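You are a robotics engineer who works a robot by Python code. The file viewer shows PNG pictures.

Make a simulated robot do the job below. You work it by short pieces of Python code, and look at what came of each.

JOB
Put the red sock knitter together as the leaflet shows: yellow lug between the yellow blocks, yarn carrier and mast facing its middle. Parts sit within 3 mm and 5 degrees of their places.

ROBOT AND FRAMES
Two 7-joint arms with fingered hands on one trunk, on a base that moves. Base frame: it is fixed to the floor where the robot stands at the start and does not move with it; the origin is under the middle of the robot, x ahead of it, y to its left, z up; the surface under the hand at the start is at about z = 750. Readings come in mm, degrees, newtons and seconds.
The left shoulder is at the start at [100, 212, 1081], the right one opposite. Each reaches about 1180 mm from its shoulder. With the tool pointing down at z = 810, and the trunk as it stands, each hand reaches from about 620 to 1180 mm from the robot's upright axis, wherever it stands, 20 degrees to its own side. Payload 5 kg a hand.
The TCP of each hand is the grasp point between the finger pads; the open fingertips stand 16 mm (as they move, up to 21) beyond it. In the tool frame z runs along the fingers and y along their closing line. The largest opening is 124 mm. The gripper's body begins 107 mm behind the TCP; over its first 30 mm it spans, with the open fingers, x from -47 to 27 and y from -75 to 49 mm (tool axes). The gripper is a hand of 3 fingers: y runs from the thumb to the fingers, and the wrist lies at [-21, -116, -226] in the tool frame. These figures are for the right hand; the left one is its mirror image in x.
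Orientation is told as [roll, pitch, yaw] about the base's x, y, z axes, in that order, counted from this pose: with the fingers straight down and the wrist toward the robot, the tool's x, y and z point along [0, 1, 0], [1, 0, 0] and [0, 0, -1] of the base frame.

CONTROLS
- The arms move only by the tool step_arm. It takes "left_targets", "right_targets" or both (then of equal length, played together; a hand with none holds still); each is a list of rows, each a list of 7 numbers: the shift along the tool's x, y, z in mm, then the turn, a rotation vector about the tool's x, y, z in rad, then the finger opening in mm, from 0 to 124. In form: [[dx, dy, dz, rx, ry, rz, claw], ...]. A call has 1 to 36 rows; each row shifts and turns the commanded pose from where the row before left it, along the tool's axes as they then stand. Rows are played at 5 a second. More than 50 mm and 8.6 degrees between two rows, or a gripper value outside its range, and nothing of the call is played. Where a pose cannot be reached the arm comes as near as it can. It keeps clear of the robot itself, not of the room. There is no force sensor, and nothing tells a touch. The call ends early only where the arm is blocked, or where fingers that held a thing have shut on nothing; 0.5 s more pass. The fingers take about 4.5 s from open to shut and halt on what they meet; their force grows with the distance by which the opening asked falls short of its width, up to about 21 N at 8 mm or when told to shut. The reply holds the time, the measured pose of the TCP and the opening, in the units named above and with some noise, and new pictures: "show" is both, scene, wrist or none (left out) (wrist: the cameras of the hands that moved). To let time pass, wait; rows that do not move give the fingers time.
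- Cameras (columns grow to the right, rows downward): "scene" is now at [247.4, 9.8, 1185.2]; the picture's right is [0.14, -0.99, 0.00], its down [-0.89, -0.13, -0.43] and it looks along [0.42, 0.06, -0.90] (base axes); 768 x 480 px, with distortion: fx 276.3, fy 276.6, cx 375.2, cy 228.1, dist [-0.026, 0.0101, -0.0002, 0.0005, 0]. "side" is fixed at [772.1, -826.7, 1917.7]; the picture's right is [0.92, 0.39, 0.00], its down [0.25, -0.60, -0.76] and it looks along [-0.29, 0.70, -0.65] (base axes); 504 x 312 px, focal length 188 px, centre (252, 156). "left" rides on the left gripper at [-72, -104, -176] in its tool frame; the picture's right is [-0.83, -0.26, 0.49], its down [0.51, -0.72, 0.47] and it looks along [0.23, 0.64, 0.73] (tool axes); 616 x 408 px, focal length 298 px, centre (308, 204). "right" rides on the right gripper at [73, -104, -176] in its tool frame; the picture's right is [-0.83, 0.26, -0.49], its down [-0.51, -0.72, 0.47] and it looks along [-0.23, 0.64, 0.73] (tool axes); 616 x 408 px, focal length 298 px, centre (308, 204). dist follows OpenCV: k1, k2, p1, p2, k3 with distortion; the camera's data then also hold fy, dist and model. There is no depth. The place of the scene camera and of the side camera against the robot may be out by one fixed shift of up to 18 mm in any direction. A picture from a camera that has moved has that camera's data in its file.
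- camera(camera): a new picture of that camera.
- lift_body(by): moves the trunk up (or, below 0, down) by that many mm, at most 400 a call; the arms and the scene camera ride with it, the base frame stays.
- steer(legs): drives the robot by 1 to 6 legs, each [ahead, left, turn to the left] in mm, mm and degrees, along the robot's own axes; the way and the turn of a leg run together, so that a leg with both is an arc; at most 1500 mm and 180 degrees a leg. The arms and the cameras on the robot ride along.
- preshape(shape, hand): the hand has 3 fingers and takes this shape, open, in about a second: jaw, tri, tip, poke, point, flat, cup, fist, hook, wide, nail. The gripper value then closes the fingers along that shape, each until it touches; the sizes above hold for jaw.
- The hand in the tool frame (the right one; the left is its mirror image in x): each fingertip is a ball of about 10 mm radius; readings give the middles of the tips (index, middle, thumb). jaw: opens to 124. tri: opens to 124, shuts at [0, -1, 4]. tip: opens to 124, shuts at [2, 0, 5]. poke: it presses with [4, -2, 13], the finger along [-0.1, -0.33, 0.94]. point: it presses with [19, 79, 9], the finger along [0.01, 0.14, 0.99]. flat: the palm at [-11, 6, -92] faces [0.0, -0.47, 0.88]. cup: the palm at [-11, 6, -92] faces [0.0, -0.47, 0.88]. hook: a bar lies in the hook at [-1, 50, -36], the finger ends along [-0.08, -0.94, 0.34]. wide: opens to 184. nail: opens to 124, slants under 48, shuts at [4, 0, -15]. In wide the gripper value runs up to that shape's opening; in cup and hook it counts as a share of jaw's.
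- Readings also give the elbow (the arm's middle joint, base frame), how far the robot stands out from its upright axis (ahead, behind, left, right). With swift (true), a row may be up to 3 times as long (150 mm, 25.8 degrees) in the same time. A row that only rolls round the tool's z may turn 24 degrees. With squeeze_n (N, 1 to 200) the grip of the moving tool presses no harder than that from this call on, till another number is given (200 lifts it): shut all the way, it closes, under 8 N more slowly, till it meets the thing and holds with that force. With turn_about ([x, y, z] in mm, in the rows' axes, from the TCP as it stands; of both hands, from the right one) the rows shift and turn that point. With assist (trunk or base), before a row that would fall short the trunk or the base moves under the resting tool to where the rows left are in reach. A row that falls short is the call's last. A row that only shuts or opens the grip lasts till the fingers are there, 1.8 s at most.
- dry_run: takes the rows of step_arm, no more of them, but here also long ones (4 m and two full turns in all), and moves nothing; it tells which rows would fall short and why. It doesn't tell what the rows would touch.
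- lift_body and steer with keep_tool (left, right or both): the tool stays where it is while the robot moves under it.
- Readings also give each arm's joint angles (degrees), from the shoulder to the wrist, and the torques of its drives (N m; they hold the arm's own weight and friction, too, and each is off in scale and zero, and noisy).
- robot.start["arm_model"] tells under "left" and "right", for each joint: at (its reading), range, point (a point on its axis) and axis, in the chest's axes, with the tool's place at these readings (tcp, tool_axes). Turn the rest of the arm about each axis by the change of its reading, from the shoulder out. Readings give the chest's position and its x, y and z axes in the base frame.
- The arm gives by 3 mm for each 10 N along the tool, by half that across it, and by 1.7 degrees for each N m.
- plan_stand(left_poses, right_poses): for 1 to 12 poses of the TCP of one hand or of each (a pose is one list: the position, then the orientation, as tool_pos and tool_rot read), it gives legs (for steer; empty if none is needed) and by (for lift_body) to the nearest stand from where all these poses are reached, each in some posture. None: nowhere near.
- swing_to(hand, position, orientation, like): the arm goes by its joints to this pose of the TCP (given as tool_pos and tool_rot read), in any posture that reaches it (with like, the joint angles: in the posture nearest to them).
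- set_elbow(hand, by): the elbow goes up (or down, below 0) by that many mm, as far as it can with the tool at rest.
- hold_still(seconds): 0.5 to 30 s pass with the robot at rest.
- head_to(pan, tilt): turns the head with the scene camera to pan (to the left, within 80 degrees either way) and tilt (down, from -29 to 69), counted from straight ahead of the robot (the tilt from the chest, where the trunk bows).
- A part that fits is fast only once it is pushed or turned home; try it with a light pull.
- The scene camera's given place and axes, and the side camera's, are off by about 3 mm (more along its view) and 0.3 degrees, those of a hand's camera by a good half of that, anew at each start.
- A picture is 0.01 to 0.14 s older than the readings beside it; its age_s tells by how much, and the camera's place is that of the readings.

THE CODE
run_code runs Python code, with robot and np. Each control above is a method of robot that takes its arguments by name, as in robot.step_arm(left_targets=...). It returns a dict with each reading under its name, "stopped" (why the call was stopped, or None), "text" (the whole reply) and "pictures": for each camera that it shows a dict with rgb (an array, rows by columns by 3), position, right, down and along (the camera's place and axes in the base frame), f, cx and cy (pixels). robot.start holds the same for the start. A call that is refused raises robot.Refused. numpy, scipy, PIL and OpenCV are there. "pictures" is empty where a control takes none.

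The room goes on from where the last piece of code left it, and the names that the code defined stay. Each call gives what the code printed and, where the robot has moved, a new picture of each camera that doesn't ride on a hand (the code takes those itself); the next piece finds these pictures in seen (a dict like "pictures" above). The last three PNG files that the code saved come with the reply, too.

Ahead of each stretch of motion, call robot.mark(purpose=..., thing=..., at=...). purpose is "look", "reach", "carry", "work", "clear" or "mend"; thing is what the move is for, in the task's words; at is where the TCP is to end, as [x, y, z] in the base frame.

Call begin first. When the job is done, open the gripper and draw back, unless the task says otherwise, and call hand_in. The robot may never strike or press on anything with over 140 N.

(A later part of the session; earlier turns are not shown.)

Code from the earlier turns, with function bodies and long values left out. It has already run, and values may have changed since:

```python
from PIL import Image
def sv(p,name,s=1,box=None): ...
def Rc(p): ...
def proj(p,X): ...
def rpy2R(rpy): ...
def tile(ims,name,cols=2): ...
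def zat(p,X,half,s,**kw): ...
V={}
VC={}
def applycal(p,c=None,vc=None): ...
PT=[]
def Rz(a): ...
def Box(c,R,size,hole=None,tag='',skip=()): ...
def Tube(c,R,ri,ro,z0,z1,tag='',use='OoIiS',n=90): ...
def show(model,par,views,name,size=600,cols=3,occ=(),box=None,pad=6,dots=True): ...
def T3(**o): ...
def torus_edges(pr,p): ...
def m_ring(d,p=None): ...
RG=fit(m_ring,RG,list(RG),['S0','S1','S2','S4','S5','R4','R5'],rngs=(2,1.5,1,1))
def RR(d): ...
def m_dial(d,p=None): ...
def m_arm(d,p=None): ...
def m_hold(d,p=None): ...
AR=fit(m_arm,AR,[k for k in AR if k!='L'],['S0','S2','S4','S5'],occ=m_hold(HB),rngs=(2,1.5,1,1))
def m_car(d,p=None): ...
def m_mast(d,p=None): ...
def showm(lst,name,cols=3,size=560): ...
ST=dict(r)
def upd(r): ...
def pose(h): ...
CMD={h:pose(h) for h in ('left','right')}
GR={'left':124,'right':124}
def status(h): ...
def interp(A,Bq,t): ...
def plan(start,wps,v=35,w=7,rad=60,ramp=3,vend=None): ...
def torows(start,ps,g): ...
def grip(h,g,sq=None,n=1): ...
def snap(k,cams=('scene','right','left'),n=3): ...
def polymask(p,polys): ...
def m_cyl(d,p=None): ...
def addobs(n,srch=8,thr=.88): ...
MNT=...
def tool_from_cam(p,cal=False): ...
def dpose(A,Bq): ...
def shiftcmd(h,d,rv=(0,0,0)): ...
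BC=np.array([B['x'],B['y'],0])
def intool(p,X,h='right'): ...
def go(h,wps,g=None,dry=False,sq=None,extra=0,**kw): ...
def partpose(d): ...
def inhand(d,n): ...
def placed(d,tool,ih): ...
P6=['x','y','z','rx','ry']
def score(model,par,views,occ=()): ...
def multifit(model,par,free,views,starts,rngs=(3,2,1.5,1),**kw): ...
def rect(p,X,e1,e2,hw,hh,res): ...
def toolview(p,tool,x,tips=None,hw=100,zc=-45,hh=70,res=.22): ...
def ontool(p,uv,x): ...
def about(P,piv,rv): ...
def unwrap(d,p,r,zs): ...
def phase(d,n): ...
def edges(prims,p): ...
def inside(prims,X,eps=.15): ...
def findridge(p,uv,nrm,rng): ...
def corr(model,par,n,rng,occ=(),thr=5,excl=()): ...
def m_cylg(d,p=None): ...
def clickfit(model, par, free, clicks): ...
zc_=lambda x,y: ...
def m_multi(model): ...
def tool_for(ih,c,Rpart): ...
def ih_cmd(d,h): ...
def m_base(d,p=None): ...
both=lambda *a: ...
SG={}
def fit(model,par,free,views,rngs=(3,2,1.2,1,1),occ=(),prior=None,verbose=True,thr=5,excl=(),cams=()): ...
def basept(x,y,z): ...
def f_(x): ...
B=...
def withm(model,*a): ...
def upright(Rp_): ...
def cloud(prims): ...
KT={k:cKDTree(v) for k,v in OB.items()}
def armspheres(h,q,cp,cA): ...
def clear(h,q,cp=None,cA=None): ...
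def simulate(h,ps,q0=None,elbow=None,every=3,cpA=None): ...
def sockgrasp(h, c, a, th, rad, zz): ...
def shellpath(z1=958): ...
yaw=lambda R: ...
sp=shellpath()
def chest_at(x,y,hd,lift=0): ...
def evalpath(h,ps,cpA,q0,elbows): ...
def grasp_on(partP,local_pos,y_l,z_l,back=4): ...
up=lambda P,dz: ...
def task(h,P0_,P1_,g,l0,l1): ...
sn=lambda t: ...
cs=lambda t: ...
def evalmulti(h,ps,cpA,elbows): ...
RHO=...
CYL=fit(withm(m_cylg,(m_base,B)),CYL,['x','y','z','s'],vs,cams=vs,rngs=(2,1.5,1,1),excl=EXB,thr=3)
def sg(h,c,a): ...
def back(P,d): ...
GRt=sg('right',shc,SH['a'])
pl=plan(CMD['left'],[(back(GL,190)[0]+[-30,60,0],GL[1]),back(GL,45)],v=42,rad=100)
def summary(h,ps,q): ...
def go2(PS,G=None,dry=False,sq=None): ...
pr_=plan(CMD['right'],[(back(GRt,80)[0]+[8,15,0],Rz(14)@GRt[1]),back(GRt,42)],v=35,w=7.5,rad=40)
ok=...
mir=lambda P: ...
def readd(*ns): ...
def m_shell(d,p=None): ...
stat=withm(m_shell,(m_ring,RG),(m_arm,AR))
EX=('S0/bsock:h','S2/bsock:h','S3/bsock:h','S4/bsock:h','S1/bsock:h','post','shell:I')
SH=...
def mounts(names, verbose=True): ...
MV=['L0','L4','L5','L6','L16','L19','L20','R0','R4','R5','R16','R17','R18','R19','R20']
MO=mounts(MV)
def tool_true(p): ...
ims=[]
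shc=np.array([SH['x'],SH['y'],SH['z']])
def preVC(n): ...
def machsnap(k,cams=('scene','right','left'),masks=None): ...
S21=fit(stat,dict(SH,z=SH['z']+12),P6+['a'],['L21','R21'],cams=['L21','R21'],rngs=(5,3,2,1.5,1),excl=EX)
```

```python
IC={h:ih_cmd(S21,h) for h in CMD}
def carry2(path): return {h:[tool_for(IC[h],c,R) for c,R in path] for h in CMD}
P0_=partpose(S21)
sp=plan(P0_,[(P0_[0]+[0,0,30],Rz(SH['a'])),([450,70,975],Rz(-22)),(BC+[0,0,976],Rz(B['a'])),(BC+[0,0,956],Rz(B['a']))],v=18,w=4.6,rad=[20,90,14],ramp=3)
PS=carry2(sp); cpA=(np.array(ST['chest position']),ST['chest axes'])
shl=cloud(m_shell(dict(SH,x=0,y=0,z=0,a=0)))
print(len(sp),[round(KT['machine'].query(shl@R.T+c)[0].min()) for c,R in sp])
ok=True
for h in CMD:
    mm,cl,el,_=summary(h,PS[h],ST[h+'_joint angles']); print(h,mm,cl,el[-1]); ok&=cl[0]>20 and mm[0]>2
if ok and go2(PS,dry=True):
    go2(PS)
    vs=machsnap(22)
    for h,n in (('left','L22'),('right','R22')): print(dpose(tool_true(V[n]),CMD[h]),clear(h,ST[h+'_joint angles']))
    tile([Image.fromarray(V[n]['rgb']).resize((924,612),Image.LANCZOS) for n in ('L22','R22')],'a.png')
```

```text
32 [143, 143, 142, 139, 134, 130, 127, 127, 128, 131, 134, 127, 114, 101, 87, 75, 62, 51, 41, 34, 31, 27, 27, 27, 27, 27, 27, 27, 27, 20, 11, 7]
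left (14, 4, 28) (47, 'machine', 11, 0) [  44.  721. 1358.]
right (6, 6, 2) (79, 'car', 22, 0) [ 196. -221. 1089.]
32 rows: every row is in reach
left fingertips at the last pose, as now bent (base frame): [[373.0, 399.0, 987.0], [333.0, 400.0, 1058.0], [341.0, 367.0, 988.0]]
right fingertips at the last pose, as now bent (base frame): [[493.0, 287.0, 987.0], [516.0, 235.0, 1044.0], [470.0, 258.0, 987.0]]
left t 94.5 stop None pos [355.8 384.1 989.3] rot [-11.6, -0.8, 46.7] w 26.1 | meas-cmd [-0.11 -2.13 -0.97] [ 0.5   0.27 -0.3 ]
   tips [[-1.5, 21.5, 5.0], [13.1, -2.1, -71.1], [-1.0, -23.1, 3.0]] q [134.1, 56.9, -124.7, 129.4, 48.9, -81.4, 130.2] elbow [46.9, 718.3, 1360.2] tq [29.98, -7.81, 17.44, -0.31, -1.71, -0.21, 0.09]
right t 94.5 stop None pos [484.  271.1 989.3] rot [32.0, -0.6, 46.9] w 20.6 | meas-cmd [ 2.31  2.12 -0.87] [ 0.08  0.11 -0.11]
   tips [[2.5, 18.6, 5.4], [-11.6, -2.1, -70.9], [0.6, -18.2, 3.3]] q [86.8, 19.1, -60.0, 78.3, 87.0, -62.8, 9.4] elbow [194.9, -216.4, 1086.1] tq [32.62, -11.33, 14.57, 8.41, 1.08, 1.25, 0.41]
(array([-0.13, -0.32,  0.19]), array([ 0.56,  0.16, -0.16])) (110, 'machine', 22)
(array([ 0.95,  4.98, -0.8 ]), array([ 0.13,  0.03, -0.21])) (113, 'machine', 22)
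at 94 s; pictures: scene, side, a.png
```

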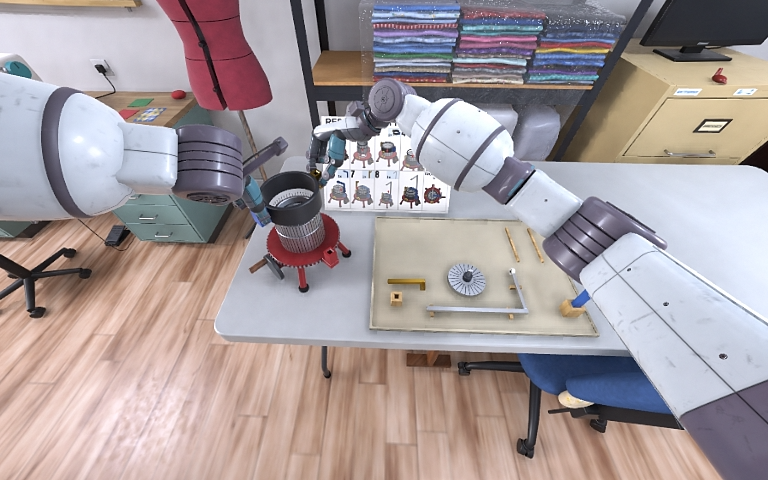

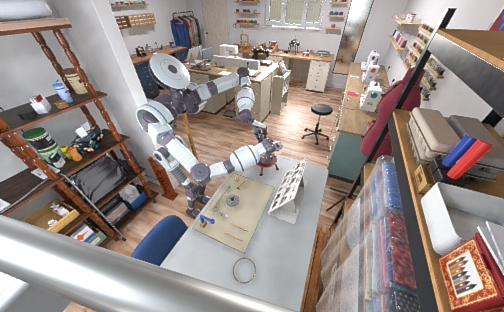

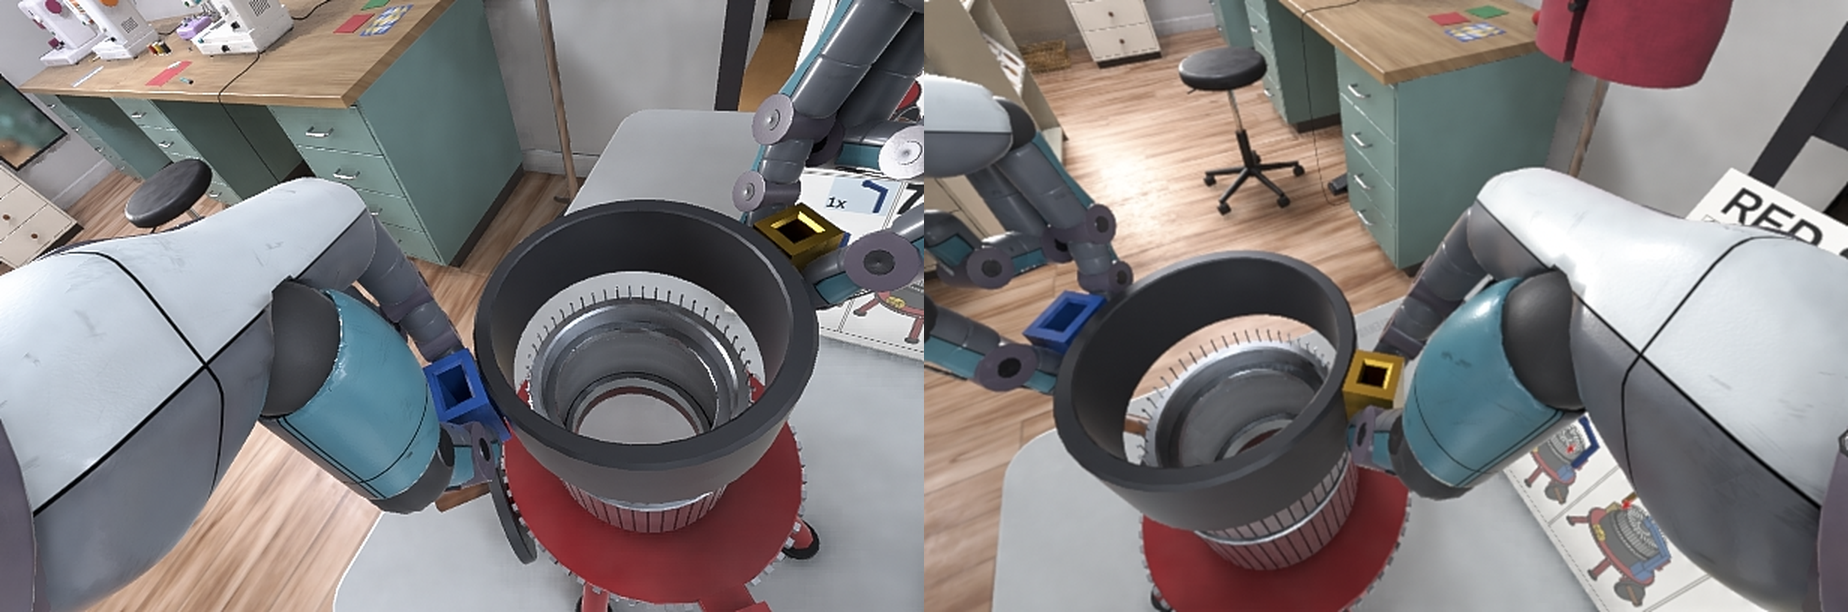

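```python
ML=[mir(RHO),[(616,0),(555,0),(500,75),(487,130),(500,138),(535,132),(568,150),(540,180),(545,205),(616,195)]]
MR=[RHO,[(0,45),(70,70),(128,140),(142,195),(120,198),(95,190),(65,220),(90,240),(88,265),(0,255)]]
MS=[[(0,110),(290,135),(288,150),(255,175),(270,215),(268,230),(240,205),(0,220)],[(305,150),(312,120),(400,75),(560,170),(768,330),(768,480),(540,240),(400,150),(345,140),(335,180),(310,180)]]
polymask(V['L22'],ML); polymask(V['R22'],MR); polymask(V['S22'],MS); readd('L22','R22','S22')
EXM=('plate:I','plate:i','collar','ledge:i','low:i','shell:I','/bsock:h')
S22=placed(S21,CMD['left'],IC['left']); S22['y']+=2
S22=fit(m_shell,S22,P6+['a'],['L22','R22'],rngs=(4,3,2),excl=EXM)
mach=withm(m_cylg,(m_base,B))
CYL=fit(mach,CYL,['x','y','s'],vs+['R19','L19','S19'][:0],cams=vs,occ=m_shell(S22),rngs=(3,2,1.5,1),excl=EXM,thr=3,prior={'x':(418.1,.2),'y':(327.4,.2)})
S22=fit(withm(m_shell,(m_cylg,CYL),(m_base,B)),S22,P6+['a'],vs,cams=vs,rngs=(2,1.5,1,1),excl=EXM,thr=3)
def rep(d,ref,a):
    c,R=partpose(d); print('off %.2f %.2f z %.2f'%(c[0]-ref[0],c[1]-ref[1],c[2]),'axis',np.degrees(R[:2,2]),'yaw err %.2f'%((yaw(R)-a+180)%360-180))
rep(S22,(CYL['x'],CYL['y']),B['a'])
showm([(both((m_shell,S22),(m_cylg,CYL),(m_base,B)),None,['L22','R22','S22'],dict(pad=4))],'a.png',2,850)
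```

```text
[1, 5, 49]
x=419.11(0.03), y=328.30(0.03), z=957.13(0.03), rx=-0.74(0.03), ry=-0.68(0.03), a=0.76(0.03)
   L22:252/0.39 R22:229/0.54 
x=418.20(0.07), y=327.49(0.07), s=3.71(0.06)
   S22:268/0.24 R22:258/0.13 L22:292/0.20 S22[-0.01 -0.02  0.    0.08 -0.15 -0.34] R22[-0.12 -0.07 -0.15  0.8  -0.63 -1.38] L22[-0.09  0.04 -0.06  0.57  1.59 -0.71]
x=419.33(0.05), y=329.13(0.05), z=955.53(0.07), rx=0.17(0.04), ry=-0.24(0.04), a=1.25(0.04)
   S22:423/0.20 R22:508/0.22 L22:555/0.17 S22[-0.01 -0.03  0.01  0.13 -0.14 -0.55] R22[-0.13 -0.04 -0.16  0.96 -1.02 -1.03] L22[-0.19  0.02  0.01 -0.25  1.57 -0.73]
off 1.13 1.64 z 955.53 axis [-0.24 -0.17] yaw err 1.25
at 94 s; pictures: a.png
```

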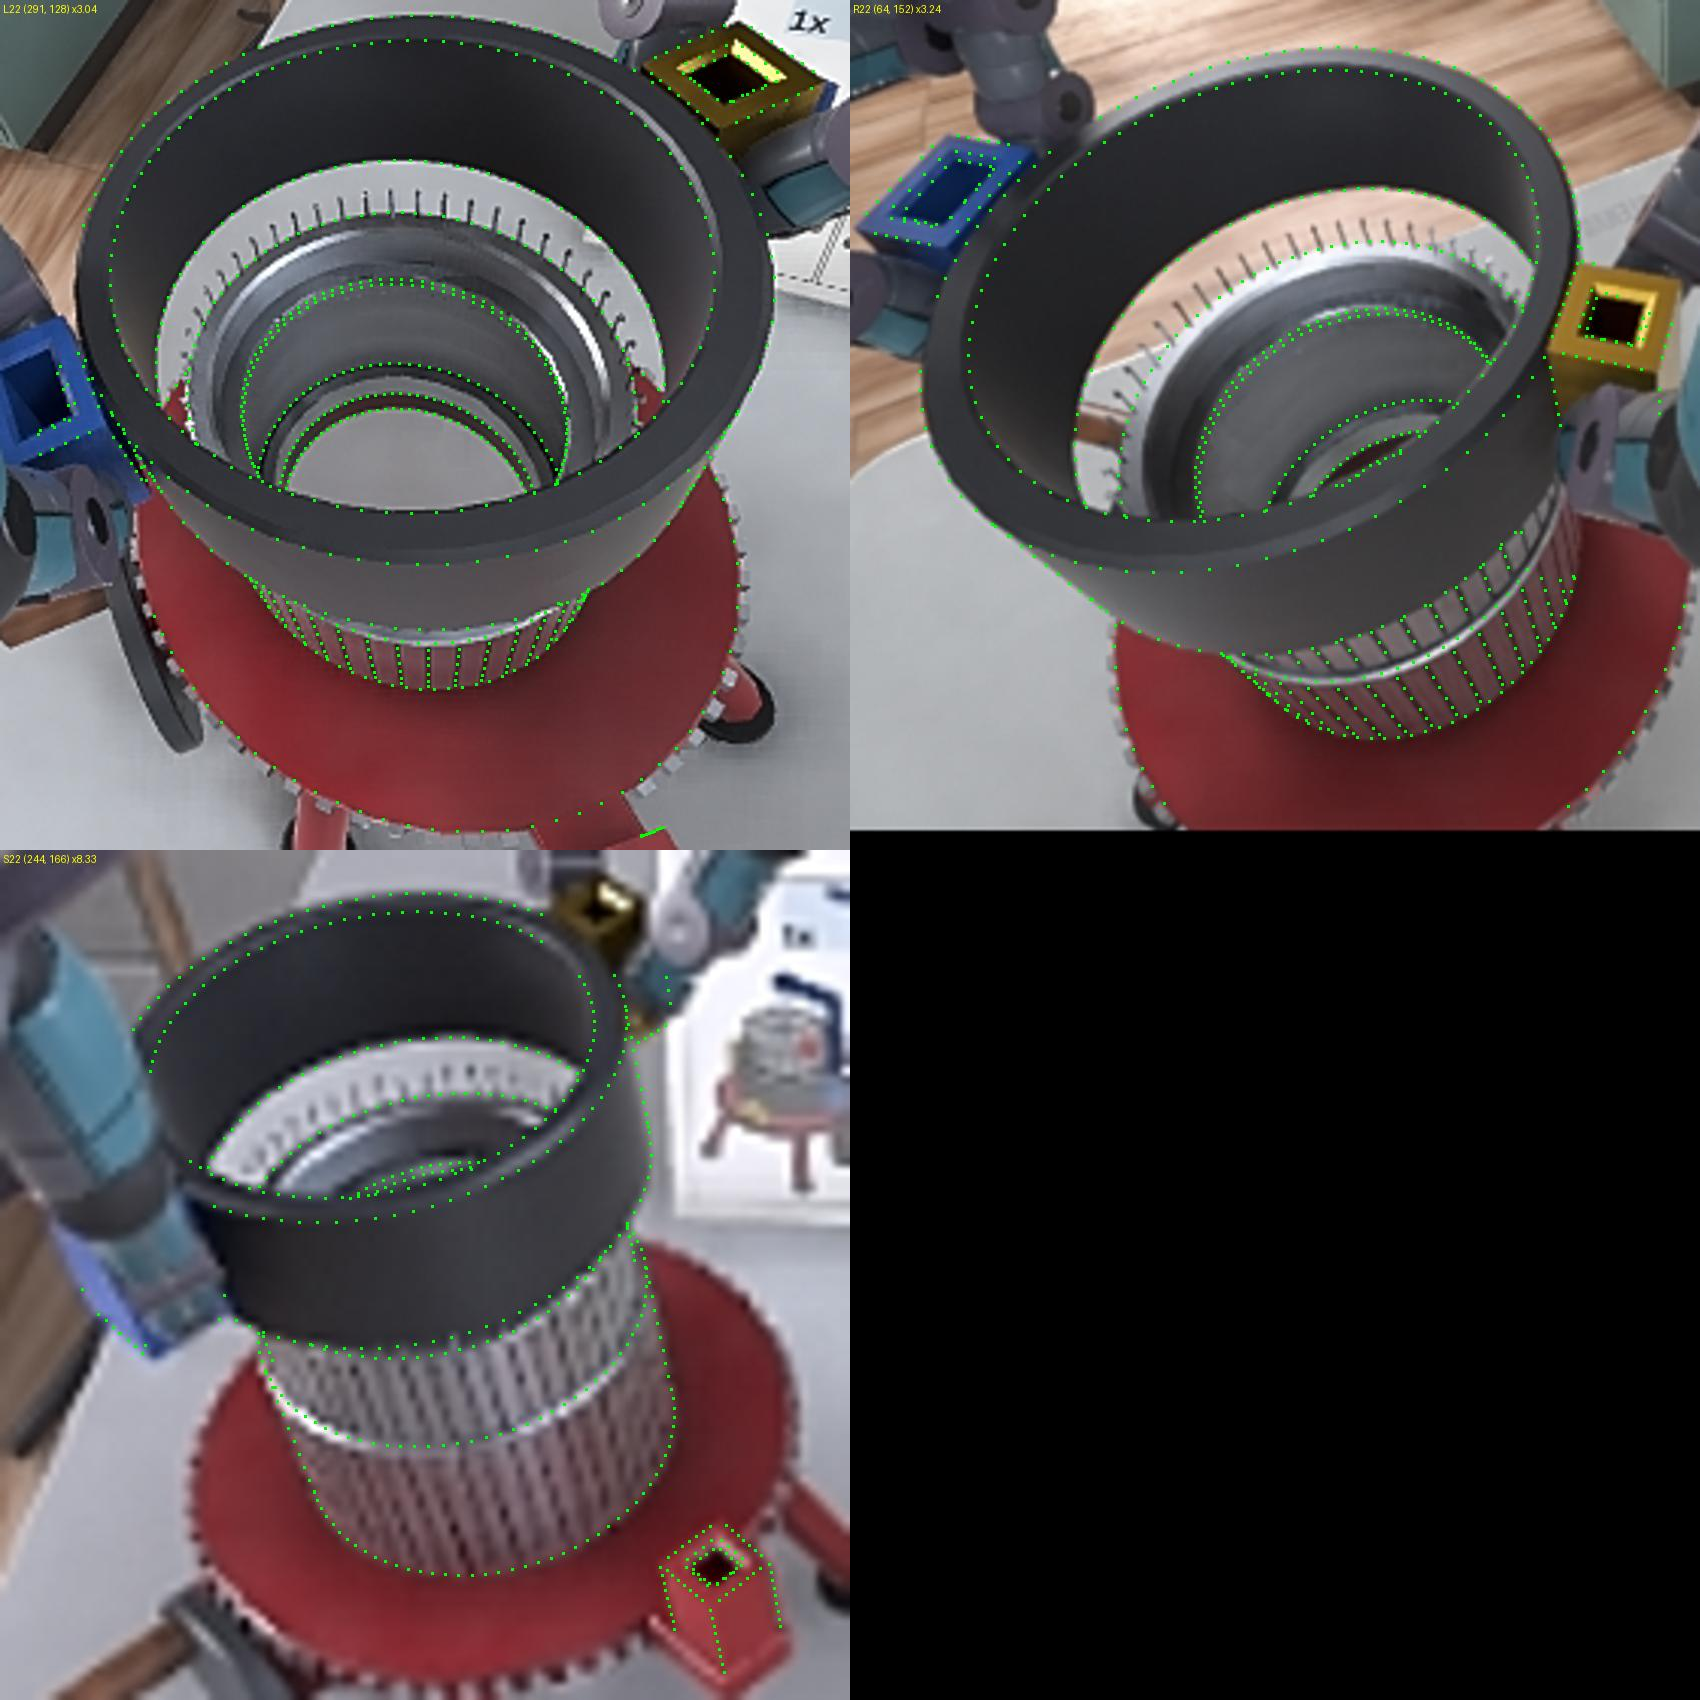

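```python
CC=np.array([CYL['x'],CYL['y'],0])
def shellstep(S,k,wz,v,dS):
    global IC
    IC={h:ih_cmd(S,h) for h in CMD}
    go2(carry2(plan(partpose(S),[(CC+[0,0,z],Rz(B['a'])) for z in wz],v=v,ramp=2,rad=3)))
    vs=machsnap(k,masks={'L':ML,'R':MR,'S':[np.array(q)+dS for q in MS]})
    N=dict(SH,x=CC[0],y=CC[1],z=max(wz[-1],840.3),a=B['a'])
    N=fit(withm(m_shell,(m_cylg,CYL),(m_base,B)),N,P6+['a'],vs,cams=vs,rngs=(3,2,1.5,1,1),excl=EXM,thr=3)
    rep(N,CC,B['a'])
    showm([(both((m_shell,N),(m_cylg,CYL),(m_base,B)),None,vs[::-1],dict(pad=4))],'a.png',3,660)
    return N
S23=shellstep(S22,23,[947,907],12,(4,13))
```

```text
left t 96.3 stop None pos [356.6 384.5 942.9] rot [-11.8, -0.4, 45.7] w 26.1 | meas-cmd [ 0.41 -1.56  1.06] [ 0.24  0.15 -0.06]
   tips [[-1.5, 21.5, 5.0], [13.1, -2.1, -71.1], [0.8, -23.1, 3.6]] q [127.0, 57.4, -122.9, 128.1, 43.2, -79.9, 130.5] elbow [54.6, 721.0, 1327.5] tq [31.13, -4.99, 16.91, 2.13, -1.54, 0.03, 0.16]
right t 96.3 stop None pos [480.2 267.5 942.4] rot [31.9, -0.6, 45.8] w 20.6 | meas-cmd [0.81 1.4  0.86] [ 0.18 -0.21  0.04]
   tips [[2.5, 18.6, 5.4], [-11.6, -2.1, -70.9], [1.5, -18.3, 3.1]] q [83.8, 19.6, -61.1, 78.1, 85.6, -59.7, 8.3] elbow [181.8, -221.8, 1061.5] tq [32.24, -11.88, 14.07, 9.69, 1.26, 1.22, 0.38]
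x=417.21(0.04), y=327.92(0.04), z=906.78(0.07), rx=0.17(0.05), ry=0.38(0.05), a=46.76(0.05)
   S23:355/0.22 R23:404/0.26 L23:511/0.21 S23[-0.   -0.01 -0.01  0.17  0.11 -0.27] R23[-0.    0.02 -0.22  1.2   0.92 -2.27] L23[-0.3   0.01  0.06 -0.09  1.08 -1.  ]
off -0.99 0.43 z 906.78 axis [ 0.38 -0.17] yaw err -0.54
at 96 s; pictures: scene, side, a.png
```

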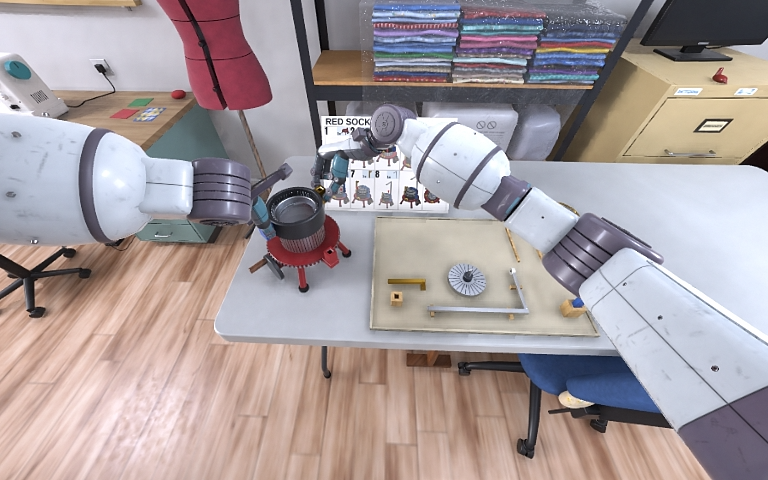

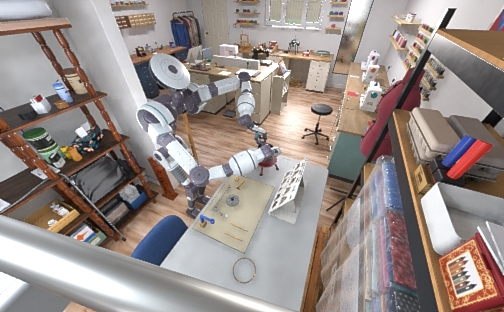

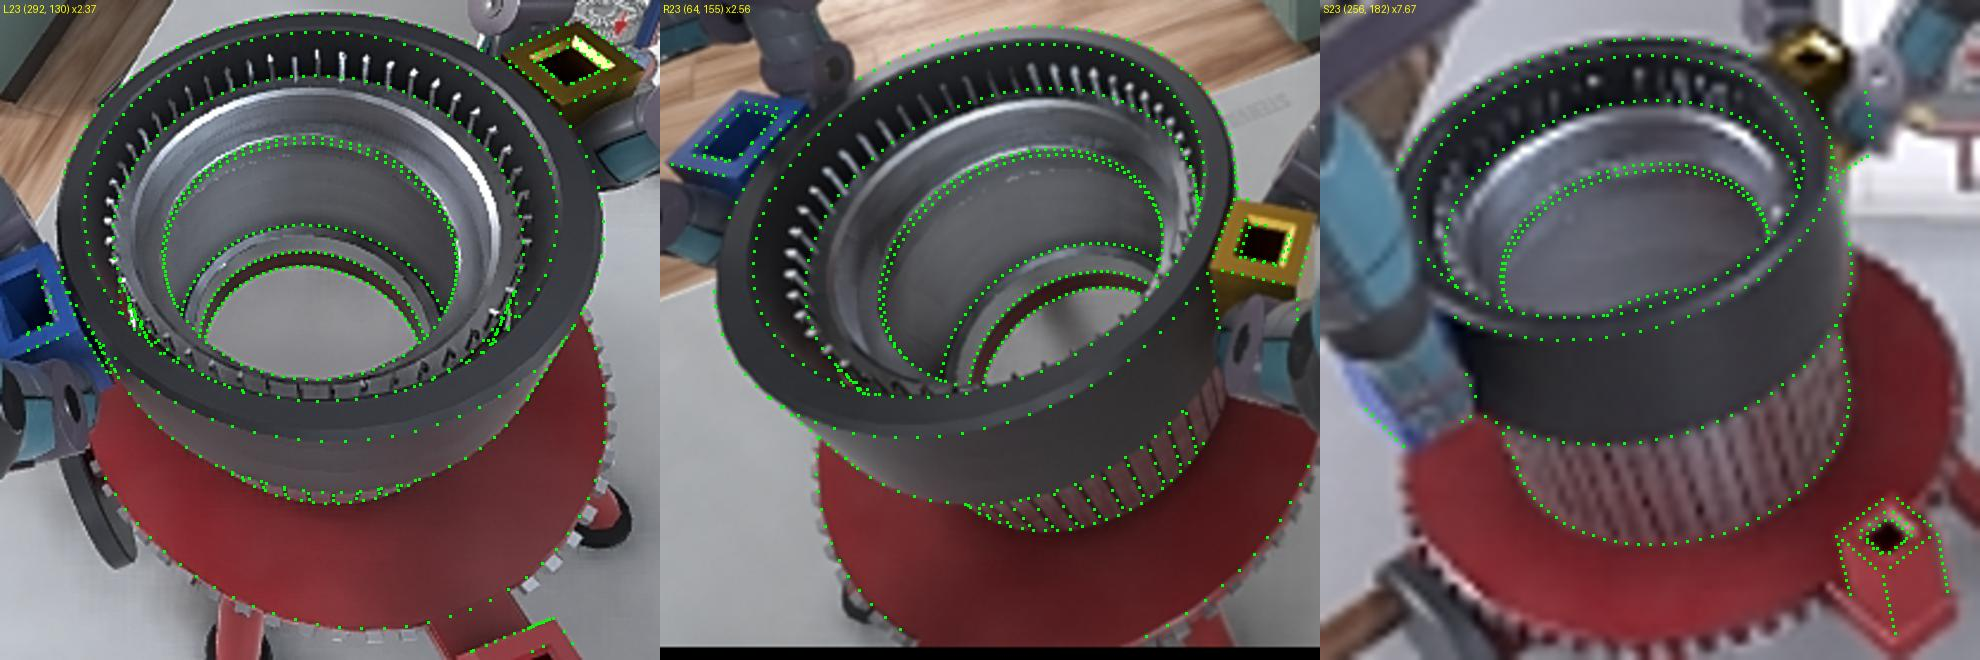

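```python
Sb=dict(S23); Sb.update(x=CC[0]-.7,y=CC[1]+.3,a=B['a']-.3,rx=.1,ry=.2)
S24=shellstep(Sb,24,[904.5,860],6,(4,11))
```

```text
left t 98.5 stop None pos [357.8 383.3 893.9] rot [-12.0, -0.7, 46.0] w 26.1 | meas-cmd [ 1.33 -2.2  -0.84] [ 0.42 -0.   -0.06]
   tips [[-1.5, 21.5, 5.0], [13.1, -2.1, -71.1], [-1.5, -22.7, 2.9]] q [121.6, 55.7, -123.9, 125.7, 38.0, -78.4, 134.0] elbow [66.3, 714.0, 1300.8] tq [30.75, -3.51, 16.64, 3.12, -1.58, -0.14, 0.1]
right t 98.5 stop None pos [481.9 266.6 893.4] rot [31.9, -0.6, 46.2] w 20.6 | meas-cmd [ 1.61  0.41 -1.69] [ 0.28 -0.    0.14]
   tips [[2.5, 18.6, 5.4], [-11.6, -2.1, -70.9], [1.5, -18.3, 3.1]] q [80.9, 18.5, -61.2, 74.6, 85.5, -58.0, 3.6] elbow [174.9, -212.4, 1040.7] tq [32.17, -12.65, 14.06, 10.5, 1.29, 1.17, 0.37]
x=418.58(0.05), y=326.90(0.05), z=860.66(0.08), rx=-0.36(0.07), ry=0.47(0.06), a=47.05(0.05)
   S24:467/0.27 R24:415/0.26 L24:500/0.28 S24[-0.   -0.01 -0.01  0.2   0.21  0.  ] R24[ 0.07 -0.22 -0.17  0.7   2.23 -0.85] L24[ 0.09 -0.06  0.04  0.83 -0.06  0.2 ]
off 0.38 -0.59 z 860.66 axis [0.47 0.36] yaw err -0.24
at 99 s; pictures: scene, side, a.png
```

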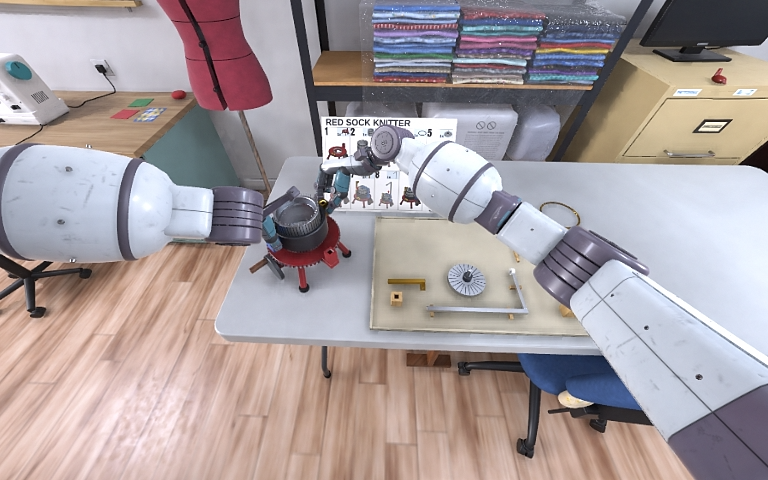

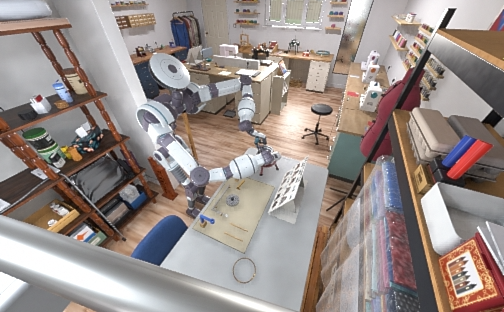

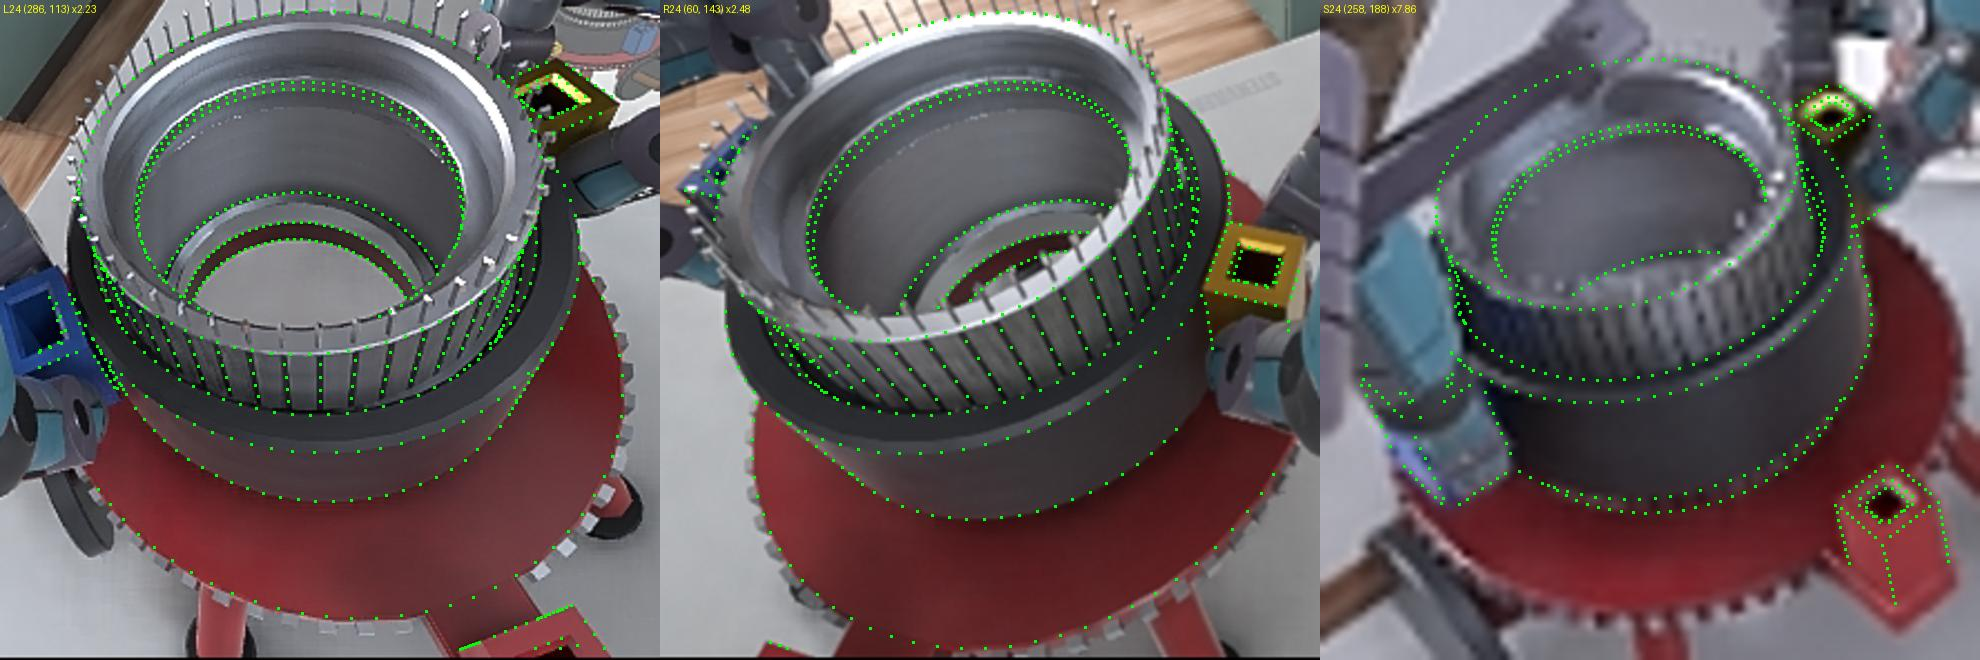

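```python
Sb=dict(S24); Sb.update(x=CC[0]+.2,y=CC[1]-.25,a=B['a']-.15,rx=-.1,ry=.2)
S25=shellstep(Sb,25,[858.5,839],4,(5,16))
```

```text
left t 100.3 stop None pos [356.6 384.9 876. ] rot [-12.0, -0.7, 46.2] w 26.7 | meas-cmd [ 0.61 -0.62  3.03] [ 0.32  0.2  -0.01]
   tips [[-1.5, 21.5, 5.0], [13.1, -2.1, -71.1], [0.0, -22.5, 2.1]] q [117.3, 56.1, -121.2, 124.8, 35.6, -78.8, 133.7] elbow [66.4, 711.6, 1279.8] tq [27.76, -1.72, 15.05, 4.35, -0.96, 0.03, 0.04]
right t 100.3 stop None pos [480.7 268.4 875.2] rot [31.9, -0.7, 46.2] w 20.7 | meas-cmd [0.57 1.86 1.66] [ 0.25  0.13 -0.01]
   tips [[2.5, 18.6, 5.4], [-11.6, -2.1, -70.9], [1.5, -18.3, 3.1]] q [79.8, 18.0, -61.2, 73.5, 85.3, -57.2, 2.2] elbow [170.2, -210.2, 1034.1] tq [27.58, -12.01, 11.1, 9.51, 0.87, 0.38, 0.25]
x=418.54(0.06), y=327.50(0.06), z=841.24(0.09), rx=-0.53(0.08), ry=-0.07(0.07), a=46.83(0.06)
   S25:461/0.28 R25:423/0.23 L25:498/0.27 S25[ 0.   -0.01 -0.01  0.3   0.22 -0.23] R25[-0.04 -0.32 -0.03  1.54  2.   -0.41] L25[ 0.19 -0.17 -0.1   1.52  1.85 -0.25]
off 0.34 0.01 z 841.24 axis [-0.07  0.53] yaw err -0.47
at 100 s; pictures: scene, side, a.png
```

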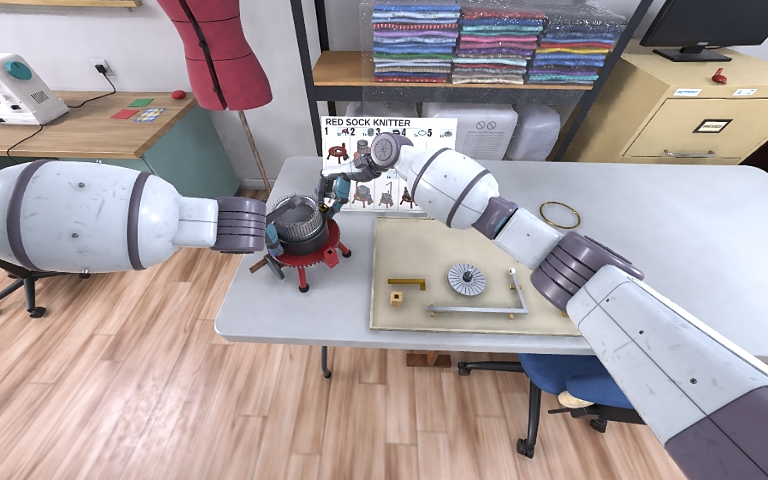

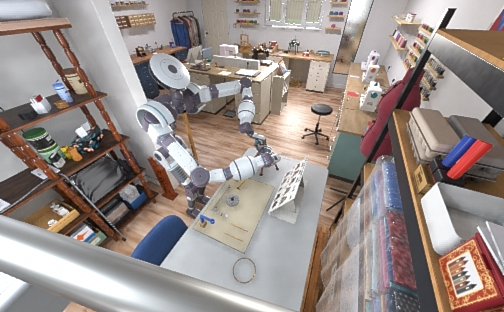

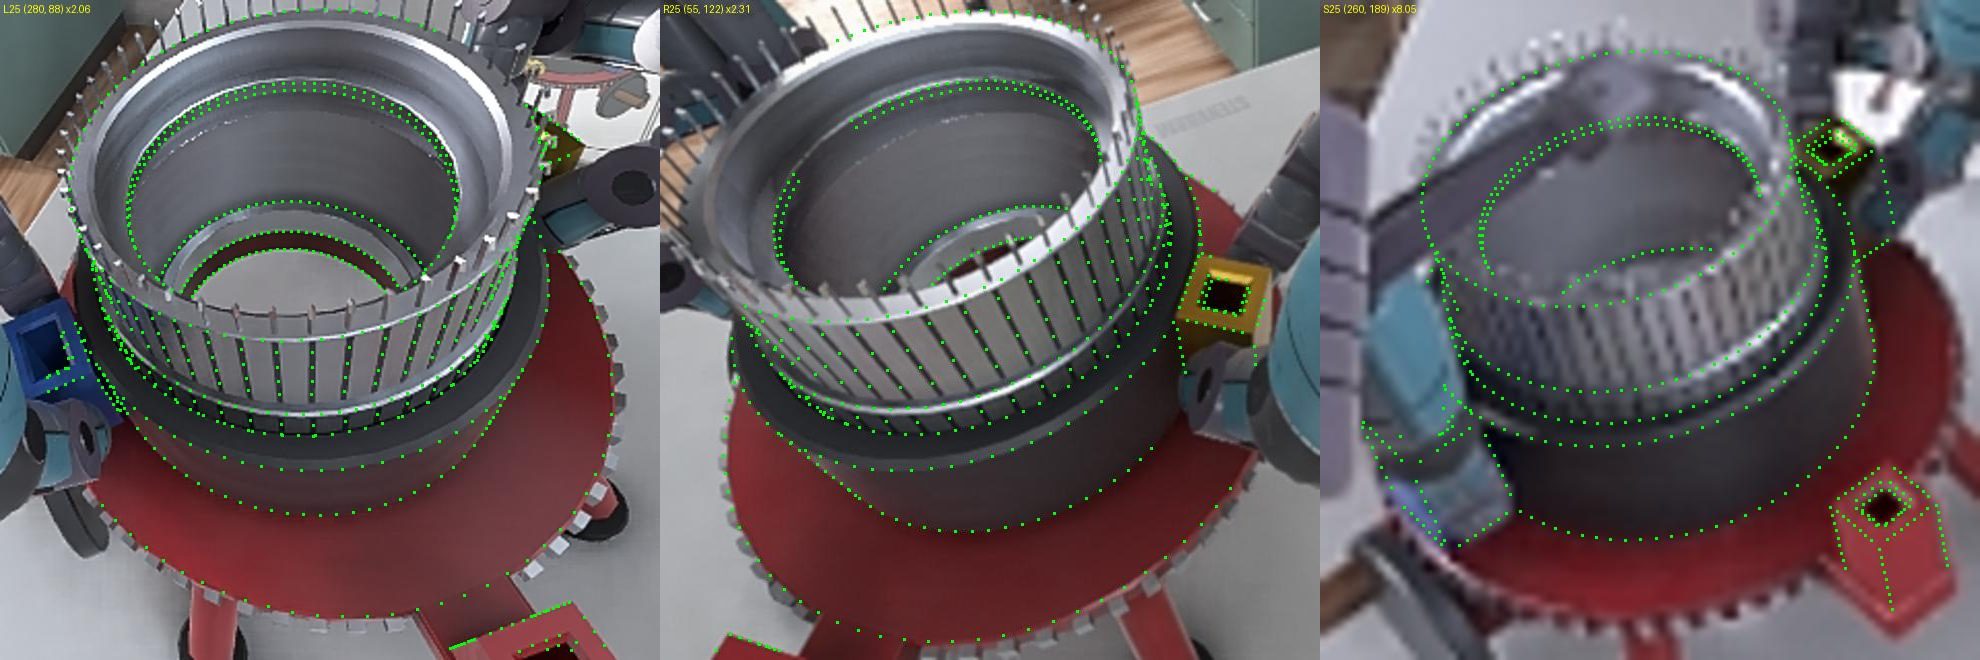

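```python
def campose(h,P):
    t,M=MNT[h]; R=M@P[1].T; return dict(position=P[0]+P[1]@t,right=R[0],down=R[1],along=R[2],f=298,cx=308,cy=204)
cpA=(np.array(ST['chest position']),ST['chest axes'])
keys=np.array([basept(0,0,90),basept(0,-81,50),basept(0,-81,160),basept(0,82,50),basept(0,82,180),basept(85,0,10),basept(0,0,180)])
for yw,pt,rl,az in ((-100,-10,0,70),(-90,-15,-10,72),(-95,-12,-10,70),(-85,-15,-15,72)):
    R=rpy2R([rl,pt,yw]); cpos=basept(0,0,70)+350*np.array([cs(az)*cs(30),sn(az)*cs(30),sn(30)]); P=(cpos-R@MNT['left'][0],R)
    w=[back(CMD['left'],70),(np.array([400,520,990.]),interp(CMD['left'],P,.4)[1]),P]
    mm,cl,el,q=summary('left',plan(CMD['left'],w),ST['left_joint angles'])
    print(yw,pt,rl,P[0].round(),proj(campose('left',P),keys).round().tolist(),mm,cl,el[-1],q.round())
for yw in (-20,0,20):
    R=rpy2R([0,0,yw]); P=(np.array([RG['x'],RG['y'],767])-R[:,1]*RG['r'],R)
    ps=plan(CMD['right'],[back(CMD['right'],70),([520,-150,960],rpy2R([0,0,20])),up(P,110),P],v=42,rad=[40,150,60])
    mm,cl,el,q=summary('right',ps,ST['right_joint angles']); print(yw,len(ps),P[0].round(),mm,cl,el[-1],q.round())
```

```text
-100 -10 0 [570. 468. 930.] [[380.0, 84.0], [332.0, 131.0], [282.0, 54.0], [477.0, 91.0], [441.0, -65.0], [394.0, 196.0], [339.0, -4.0]] (15, 4, 3) (34, 'machine', 22, 0) [ 187.  569. 1226.] [ 107.   34. -103.   33.  147.  -89. -107.]
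-90 -15 -10 [553. 467. 933.] [[401.0, 121.0], [347.0, 154.0], [315.0, 72.0], [494.0, 148.0], [486.0, -3.0], [392.0, 231.0], [379.0, 31.0]] (12, 5, 19) (35, 'machine', 22, 0) [ 186.  568. 1213.] [ 106.   33. -102.   30.  151.  -93.  -97.]
-95 -12 -10 [550. 468. 925.] [[380.0, 110.0], [327.0, 147.0], [291.0, 64.0], [469.0, 134.0], [459.0, -16.0], [376.0, 220.0], [355.0, 20.0]] (14, 5, 20) (34, 'machine', 22, 0) [ 198.  544. 1211.] [ 106.   30. -103.   25.  149.  -97. -101.]
-85 -15 -15 [549. 469. 930.] [[410.0, 128.0], [353.0, 156.0], [329.0, 70.0], [499.0, 166.0], [509.0, 13.0], [389.0, 237.0], [398.0, 36.0]] (11, 5, 20) (34, 'machine', 22, 0) [ 190.  559. 1205.] [ 105.   32. -101.   27.  152.  -94.  -93.]
-20 24 [ 533. -474.  767.] (42, 2, 0) (62, 'machine', 22, 0) [ -10. -483. 1108.] [ 72.  59. -61.  71.  49. -45.  41.]
0 25 [ 530. -495.  767.] (42, 2, 0) (61, 'machine', 22, 0) [ -12. -486. 1112.] [ 72.  59. -59.  64.  74. -39.   1.]
20 25 [ 533. -515.  767.] (42, 2, 0) (62, 'machine', 22, 0) [  17. -464. 1101.] [ 73.  55. -54.  49.  97. -47. -43.]
at 100 s; pictures: none, as the robot has not moved
```

```python
R=rpy2R([-15,-17,-84]); az=76; cpos=basept(0,0,70)+360*np.array([cs(az)*cs(30),sn(az)*cs(30),sn(30)]); PLo=(cpos-R@MNT['left'][0],R)
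robot.mark(purpose="clear",thing="cam shell",at=[525,20,965])
r=upd(robot.step_arm(left_targets=[[0,0,0,0,0,0,48]],right_targets=[[0,0,0,0,0,0,42]])); GR.update(left=48,right=42)
assert ST['left_width']>40 and ST['right_width']>34
pl=plan(CMD['left'],[back(CMD['left'],75),(np.array([400,520,990.]),interp(CMD['left'],PLo,.4)[1]),PLo],rad=[30,60],w=8)
pr_=plan(CMD['right'],[back(CMD['right'],80),([525,20,965],rpy2R([0,0,25]))],v=25,rad=35)
assert go2({'left':pl,'right':pr_},dry=True)
go2({'left':pl,'right':pr_})
vs=machsnap(26)
sv(V['L26'],'a.png',2)
```

```text
22 rows: every row is in reach
left fingertips at the last pose, as now bent (base frame): [[537.0, 443.0, 947.0], [560.0, 498.0, 990.0], [531.0, 509.0, 929.0]]
right fingertips at the last pose, as now bent (base frame): [[555.0, 35.0, 959.0], [529.0, 8.0, 1021.0], [498.0, 9.0, 961.0]]
left t 106.9 stop None pos [535.4 477.9 942.5] rot [-14.8, -16.9, -84.1] w 49.5 | meas-cmd [ 1.06 -0.23  1.89] [ 0.12 -0.18 -0.04]
   tips [[-0.6, 34.0, 5.5], [12.4, -3.8, -56.6], [-0.3, -35.3, 2.6]] q [101.2, 37.7, -86.7, 34.7, 142.1, -93.4, -88.0] elbow [166.9, 597.3, 1194.0] tq [45.94, 2.94, 11.78, 0.06, 1.53, -0.17, 0.19]
right t 106.9 stop None pos [527.1  22.1 964.6] rot [-0.1, -0.1, 25.1] w 44.4 | meas-cmd [ 2.1  2.1 -0.4] [-0.05 -0.13  0.1 ]
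   tips [[1.3, 31.6, 5.2], [-13.3, -4.1, -57.4], [1.0, -31.8, 3.2]] q [89.2, 39.7, -66.6, 96.8, 54.8, -66.0, 29.3] elbow [135.6, -369.8, 1128.3] tq [27.02, -7.31, 14.8, 3.69, -0.16, 0.78, 0.29]
at 107 s; pictures: scene, side, a.png
```

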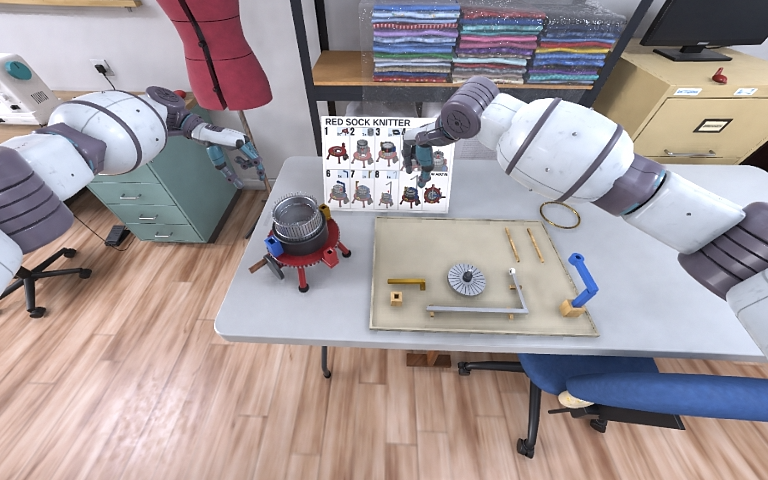

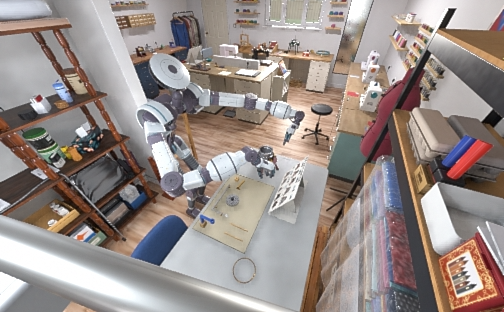

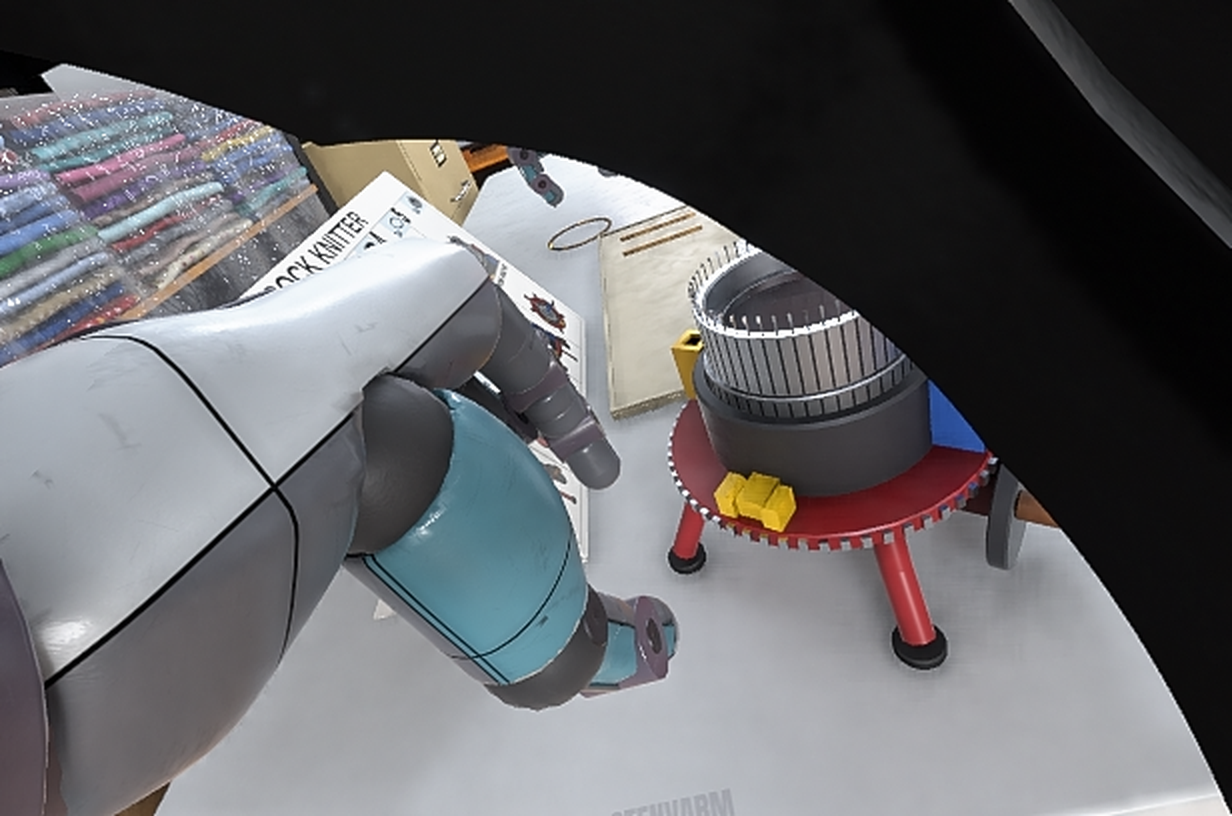

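```python
polymask(V['L26'],[mir(RHO),[(0,0),(616,0),(616,408),(560,320),(500,240),(440,175),(380,128),(280,82),(150,75),(0,40)]]); readd('L26')
SHL=dict(SH,x=CC[0],y=CC[1],z=840.4,a=B['a'],rx=0,ry=0)
SHL=fit(withm(m_shell,(m_cylg,CYL),(m_base,B)),SHL,P6+['a'],['L26','S26','R26'],cams=['L26','S26','R26'],rngs=(3,2,1.5,1,1),excl=EXM,thr=3)
for h,n in (('left','L26'),('right','R26')): print(dpose(tool_true(V[n]),CMD[h]))
cpA=(np.array(ST['chest position']),ST['chest axes'])
def camclear(h,q):
    S=armspheres(h,q,*cpA); return round((np.linalg.norm(S[9:15,:3]-S[20,:3],axis=1)-S[9:15,3]).min())
def viewclear(h,q,X):
    S=armspheres(h,q,*cpA); c=S[20,:3]; P=c+np.linspace(.15,1,30)[:,None,None]*(X-c)[None]
    return round((np.linalg.norm(P[:,:,None]-S[9:17,:3],axis=-1)-S[9:17,3]).min())
print(camclear('left',ST['left_joint angles']),viewclear('left',ST['left_joint angles'],keys))
for yw,pt,rl,az in ((-70,-25,-10,85),(-60,-25,-10,95),(-50,-20,-10,108),(-70,-35,0,85),(-60,-35,0,95),(-55,-30,-5,100)):
    R=rpy2R([rl,pt,yw]); cpos=basept(0,0,70)+360*np.array([cs(az)*cs(30),sn(az)*cs(30),sn(30)]); P=(cpos-R@MNT['left'][0],R)
    mm,cl,el,q=summary('left',plan(CMD['left'],[P]),ST['left_joint angles'])
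    print(yw,pt,rl,az,P[0].round(),proj(campose('left',P),keys).round().astype(int).tolist(),mm,cl,el[-1],q.round(),camclear('left',q),viewclear('left',q,keys))
```

```text
[2]
x=418.33(0.08), y=328.02(0.12), z=841.26(0.09), rx=0.06(0.10), ry=-0.49(0.08), a=47.24(0.05)
   L26:450/0.19 S26:546/0.20 R26:141/0.19 L26[-0.08 -0.02 -0.23 -2.12 -2.29  0.37] S26[-0.   -0.02 -0.    0.04 -0.12 -0.41] R26[-0.12 -0.17  0.01  0.85  0.25 -0.93]
(array([ 0.62, -2.19,  2.56]), array([ 0.03, -0.26, -0.14]))
(array([ 1.85,  3.3 , -1.15]), array([ 0.15, -0.31,  0.02]))
-21 9
-70 -25 -10 85 [543. 489. 966.] [[462, 160], [411, 182], [385, 104], [561, 206], [548, 51], [430, 267], [442, 74]] (16, 5, 4) (165, 'machine', 19, 0) [  96.  677. 1190.] [ 97.  50. -81.  53. 148. -74. -82.] 10 47
-60 -25 -10 95 [513. 508. 966.] [[462, 160], [418, 177], [394, 98], [551, 215], [536, 60], [419, 261], [442, 74]] (15, 5, 6) (164, 'machine', 19, 0) [  32.  729. 1197.] [ 95.  60. -81.  67. 149. -60. -76.] 32 70
-50 -20 -10 108 [457. 526. 952.] [[433, 140], [403, 151], [380, 71], [498, 201], [481, 53], [384, 232], [414, 54]] (20, 5, 3) (162, 'machine', 19, 0) [ -41.  772. 1220.] [ 95.  70. -85.  84. 143. -46. -65.] 52 89
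-70 -35 0 85 [ 577.  487. 1006.] [[544, 171], [485, 202], [444, 123], [693, 213], [637, 38], [522, 296], [505, 84]] (10, 5, 7) (165, 'machine', 19, 0) [  82.  688. 1182.] [ 95.  52. -75.  55. 154. -67. -90.] 23 59
-60 -35 0 95 [ 547.  513. 1006.] [[544, 171], [493, 195], [453, 116], [680, 226], [622, 50], [507, 290], [505, 84]] (9, 5, 8) (165, 'machine', 19, 0) [  16.  738. 1189.] [ 91.  61. -75.  70. 155. -52. -86.] 45 81
-55 -30 -5 100 [515. 518. 985.] [[499, 166], [457, 184], [426, 105], [600, 226], [565, 63], [455, 272], [471, 80]] (12, 5, 8) (164, 'machine', 19, 0) [  -8.  753. 1200.] [ 92.  65. -78.  75. 152. -49. -78.] 49 86
at 107 s; pictures: none, as the robot has not moved
```

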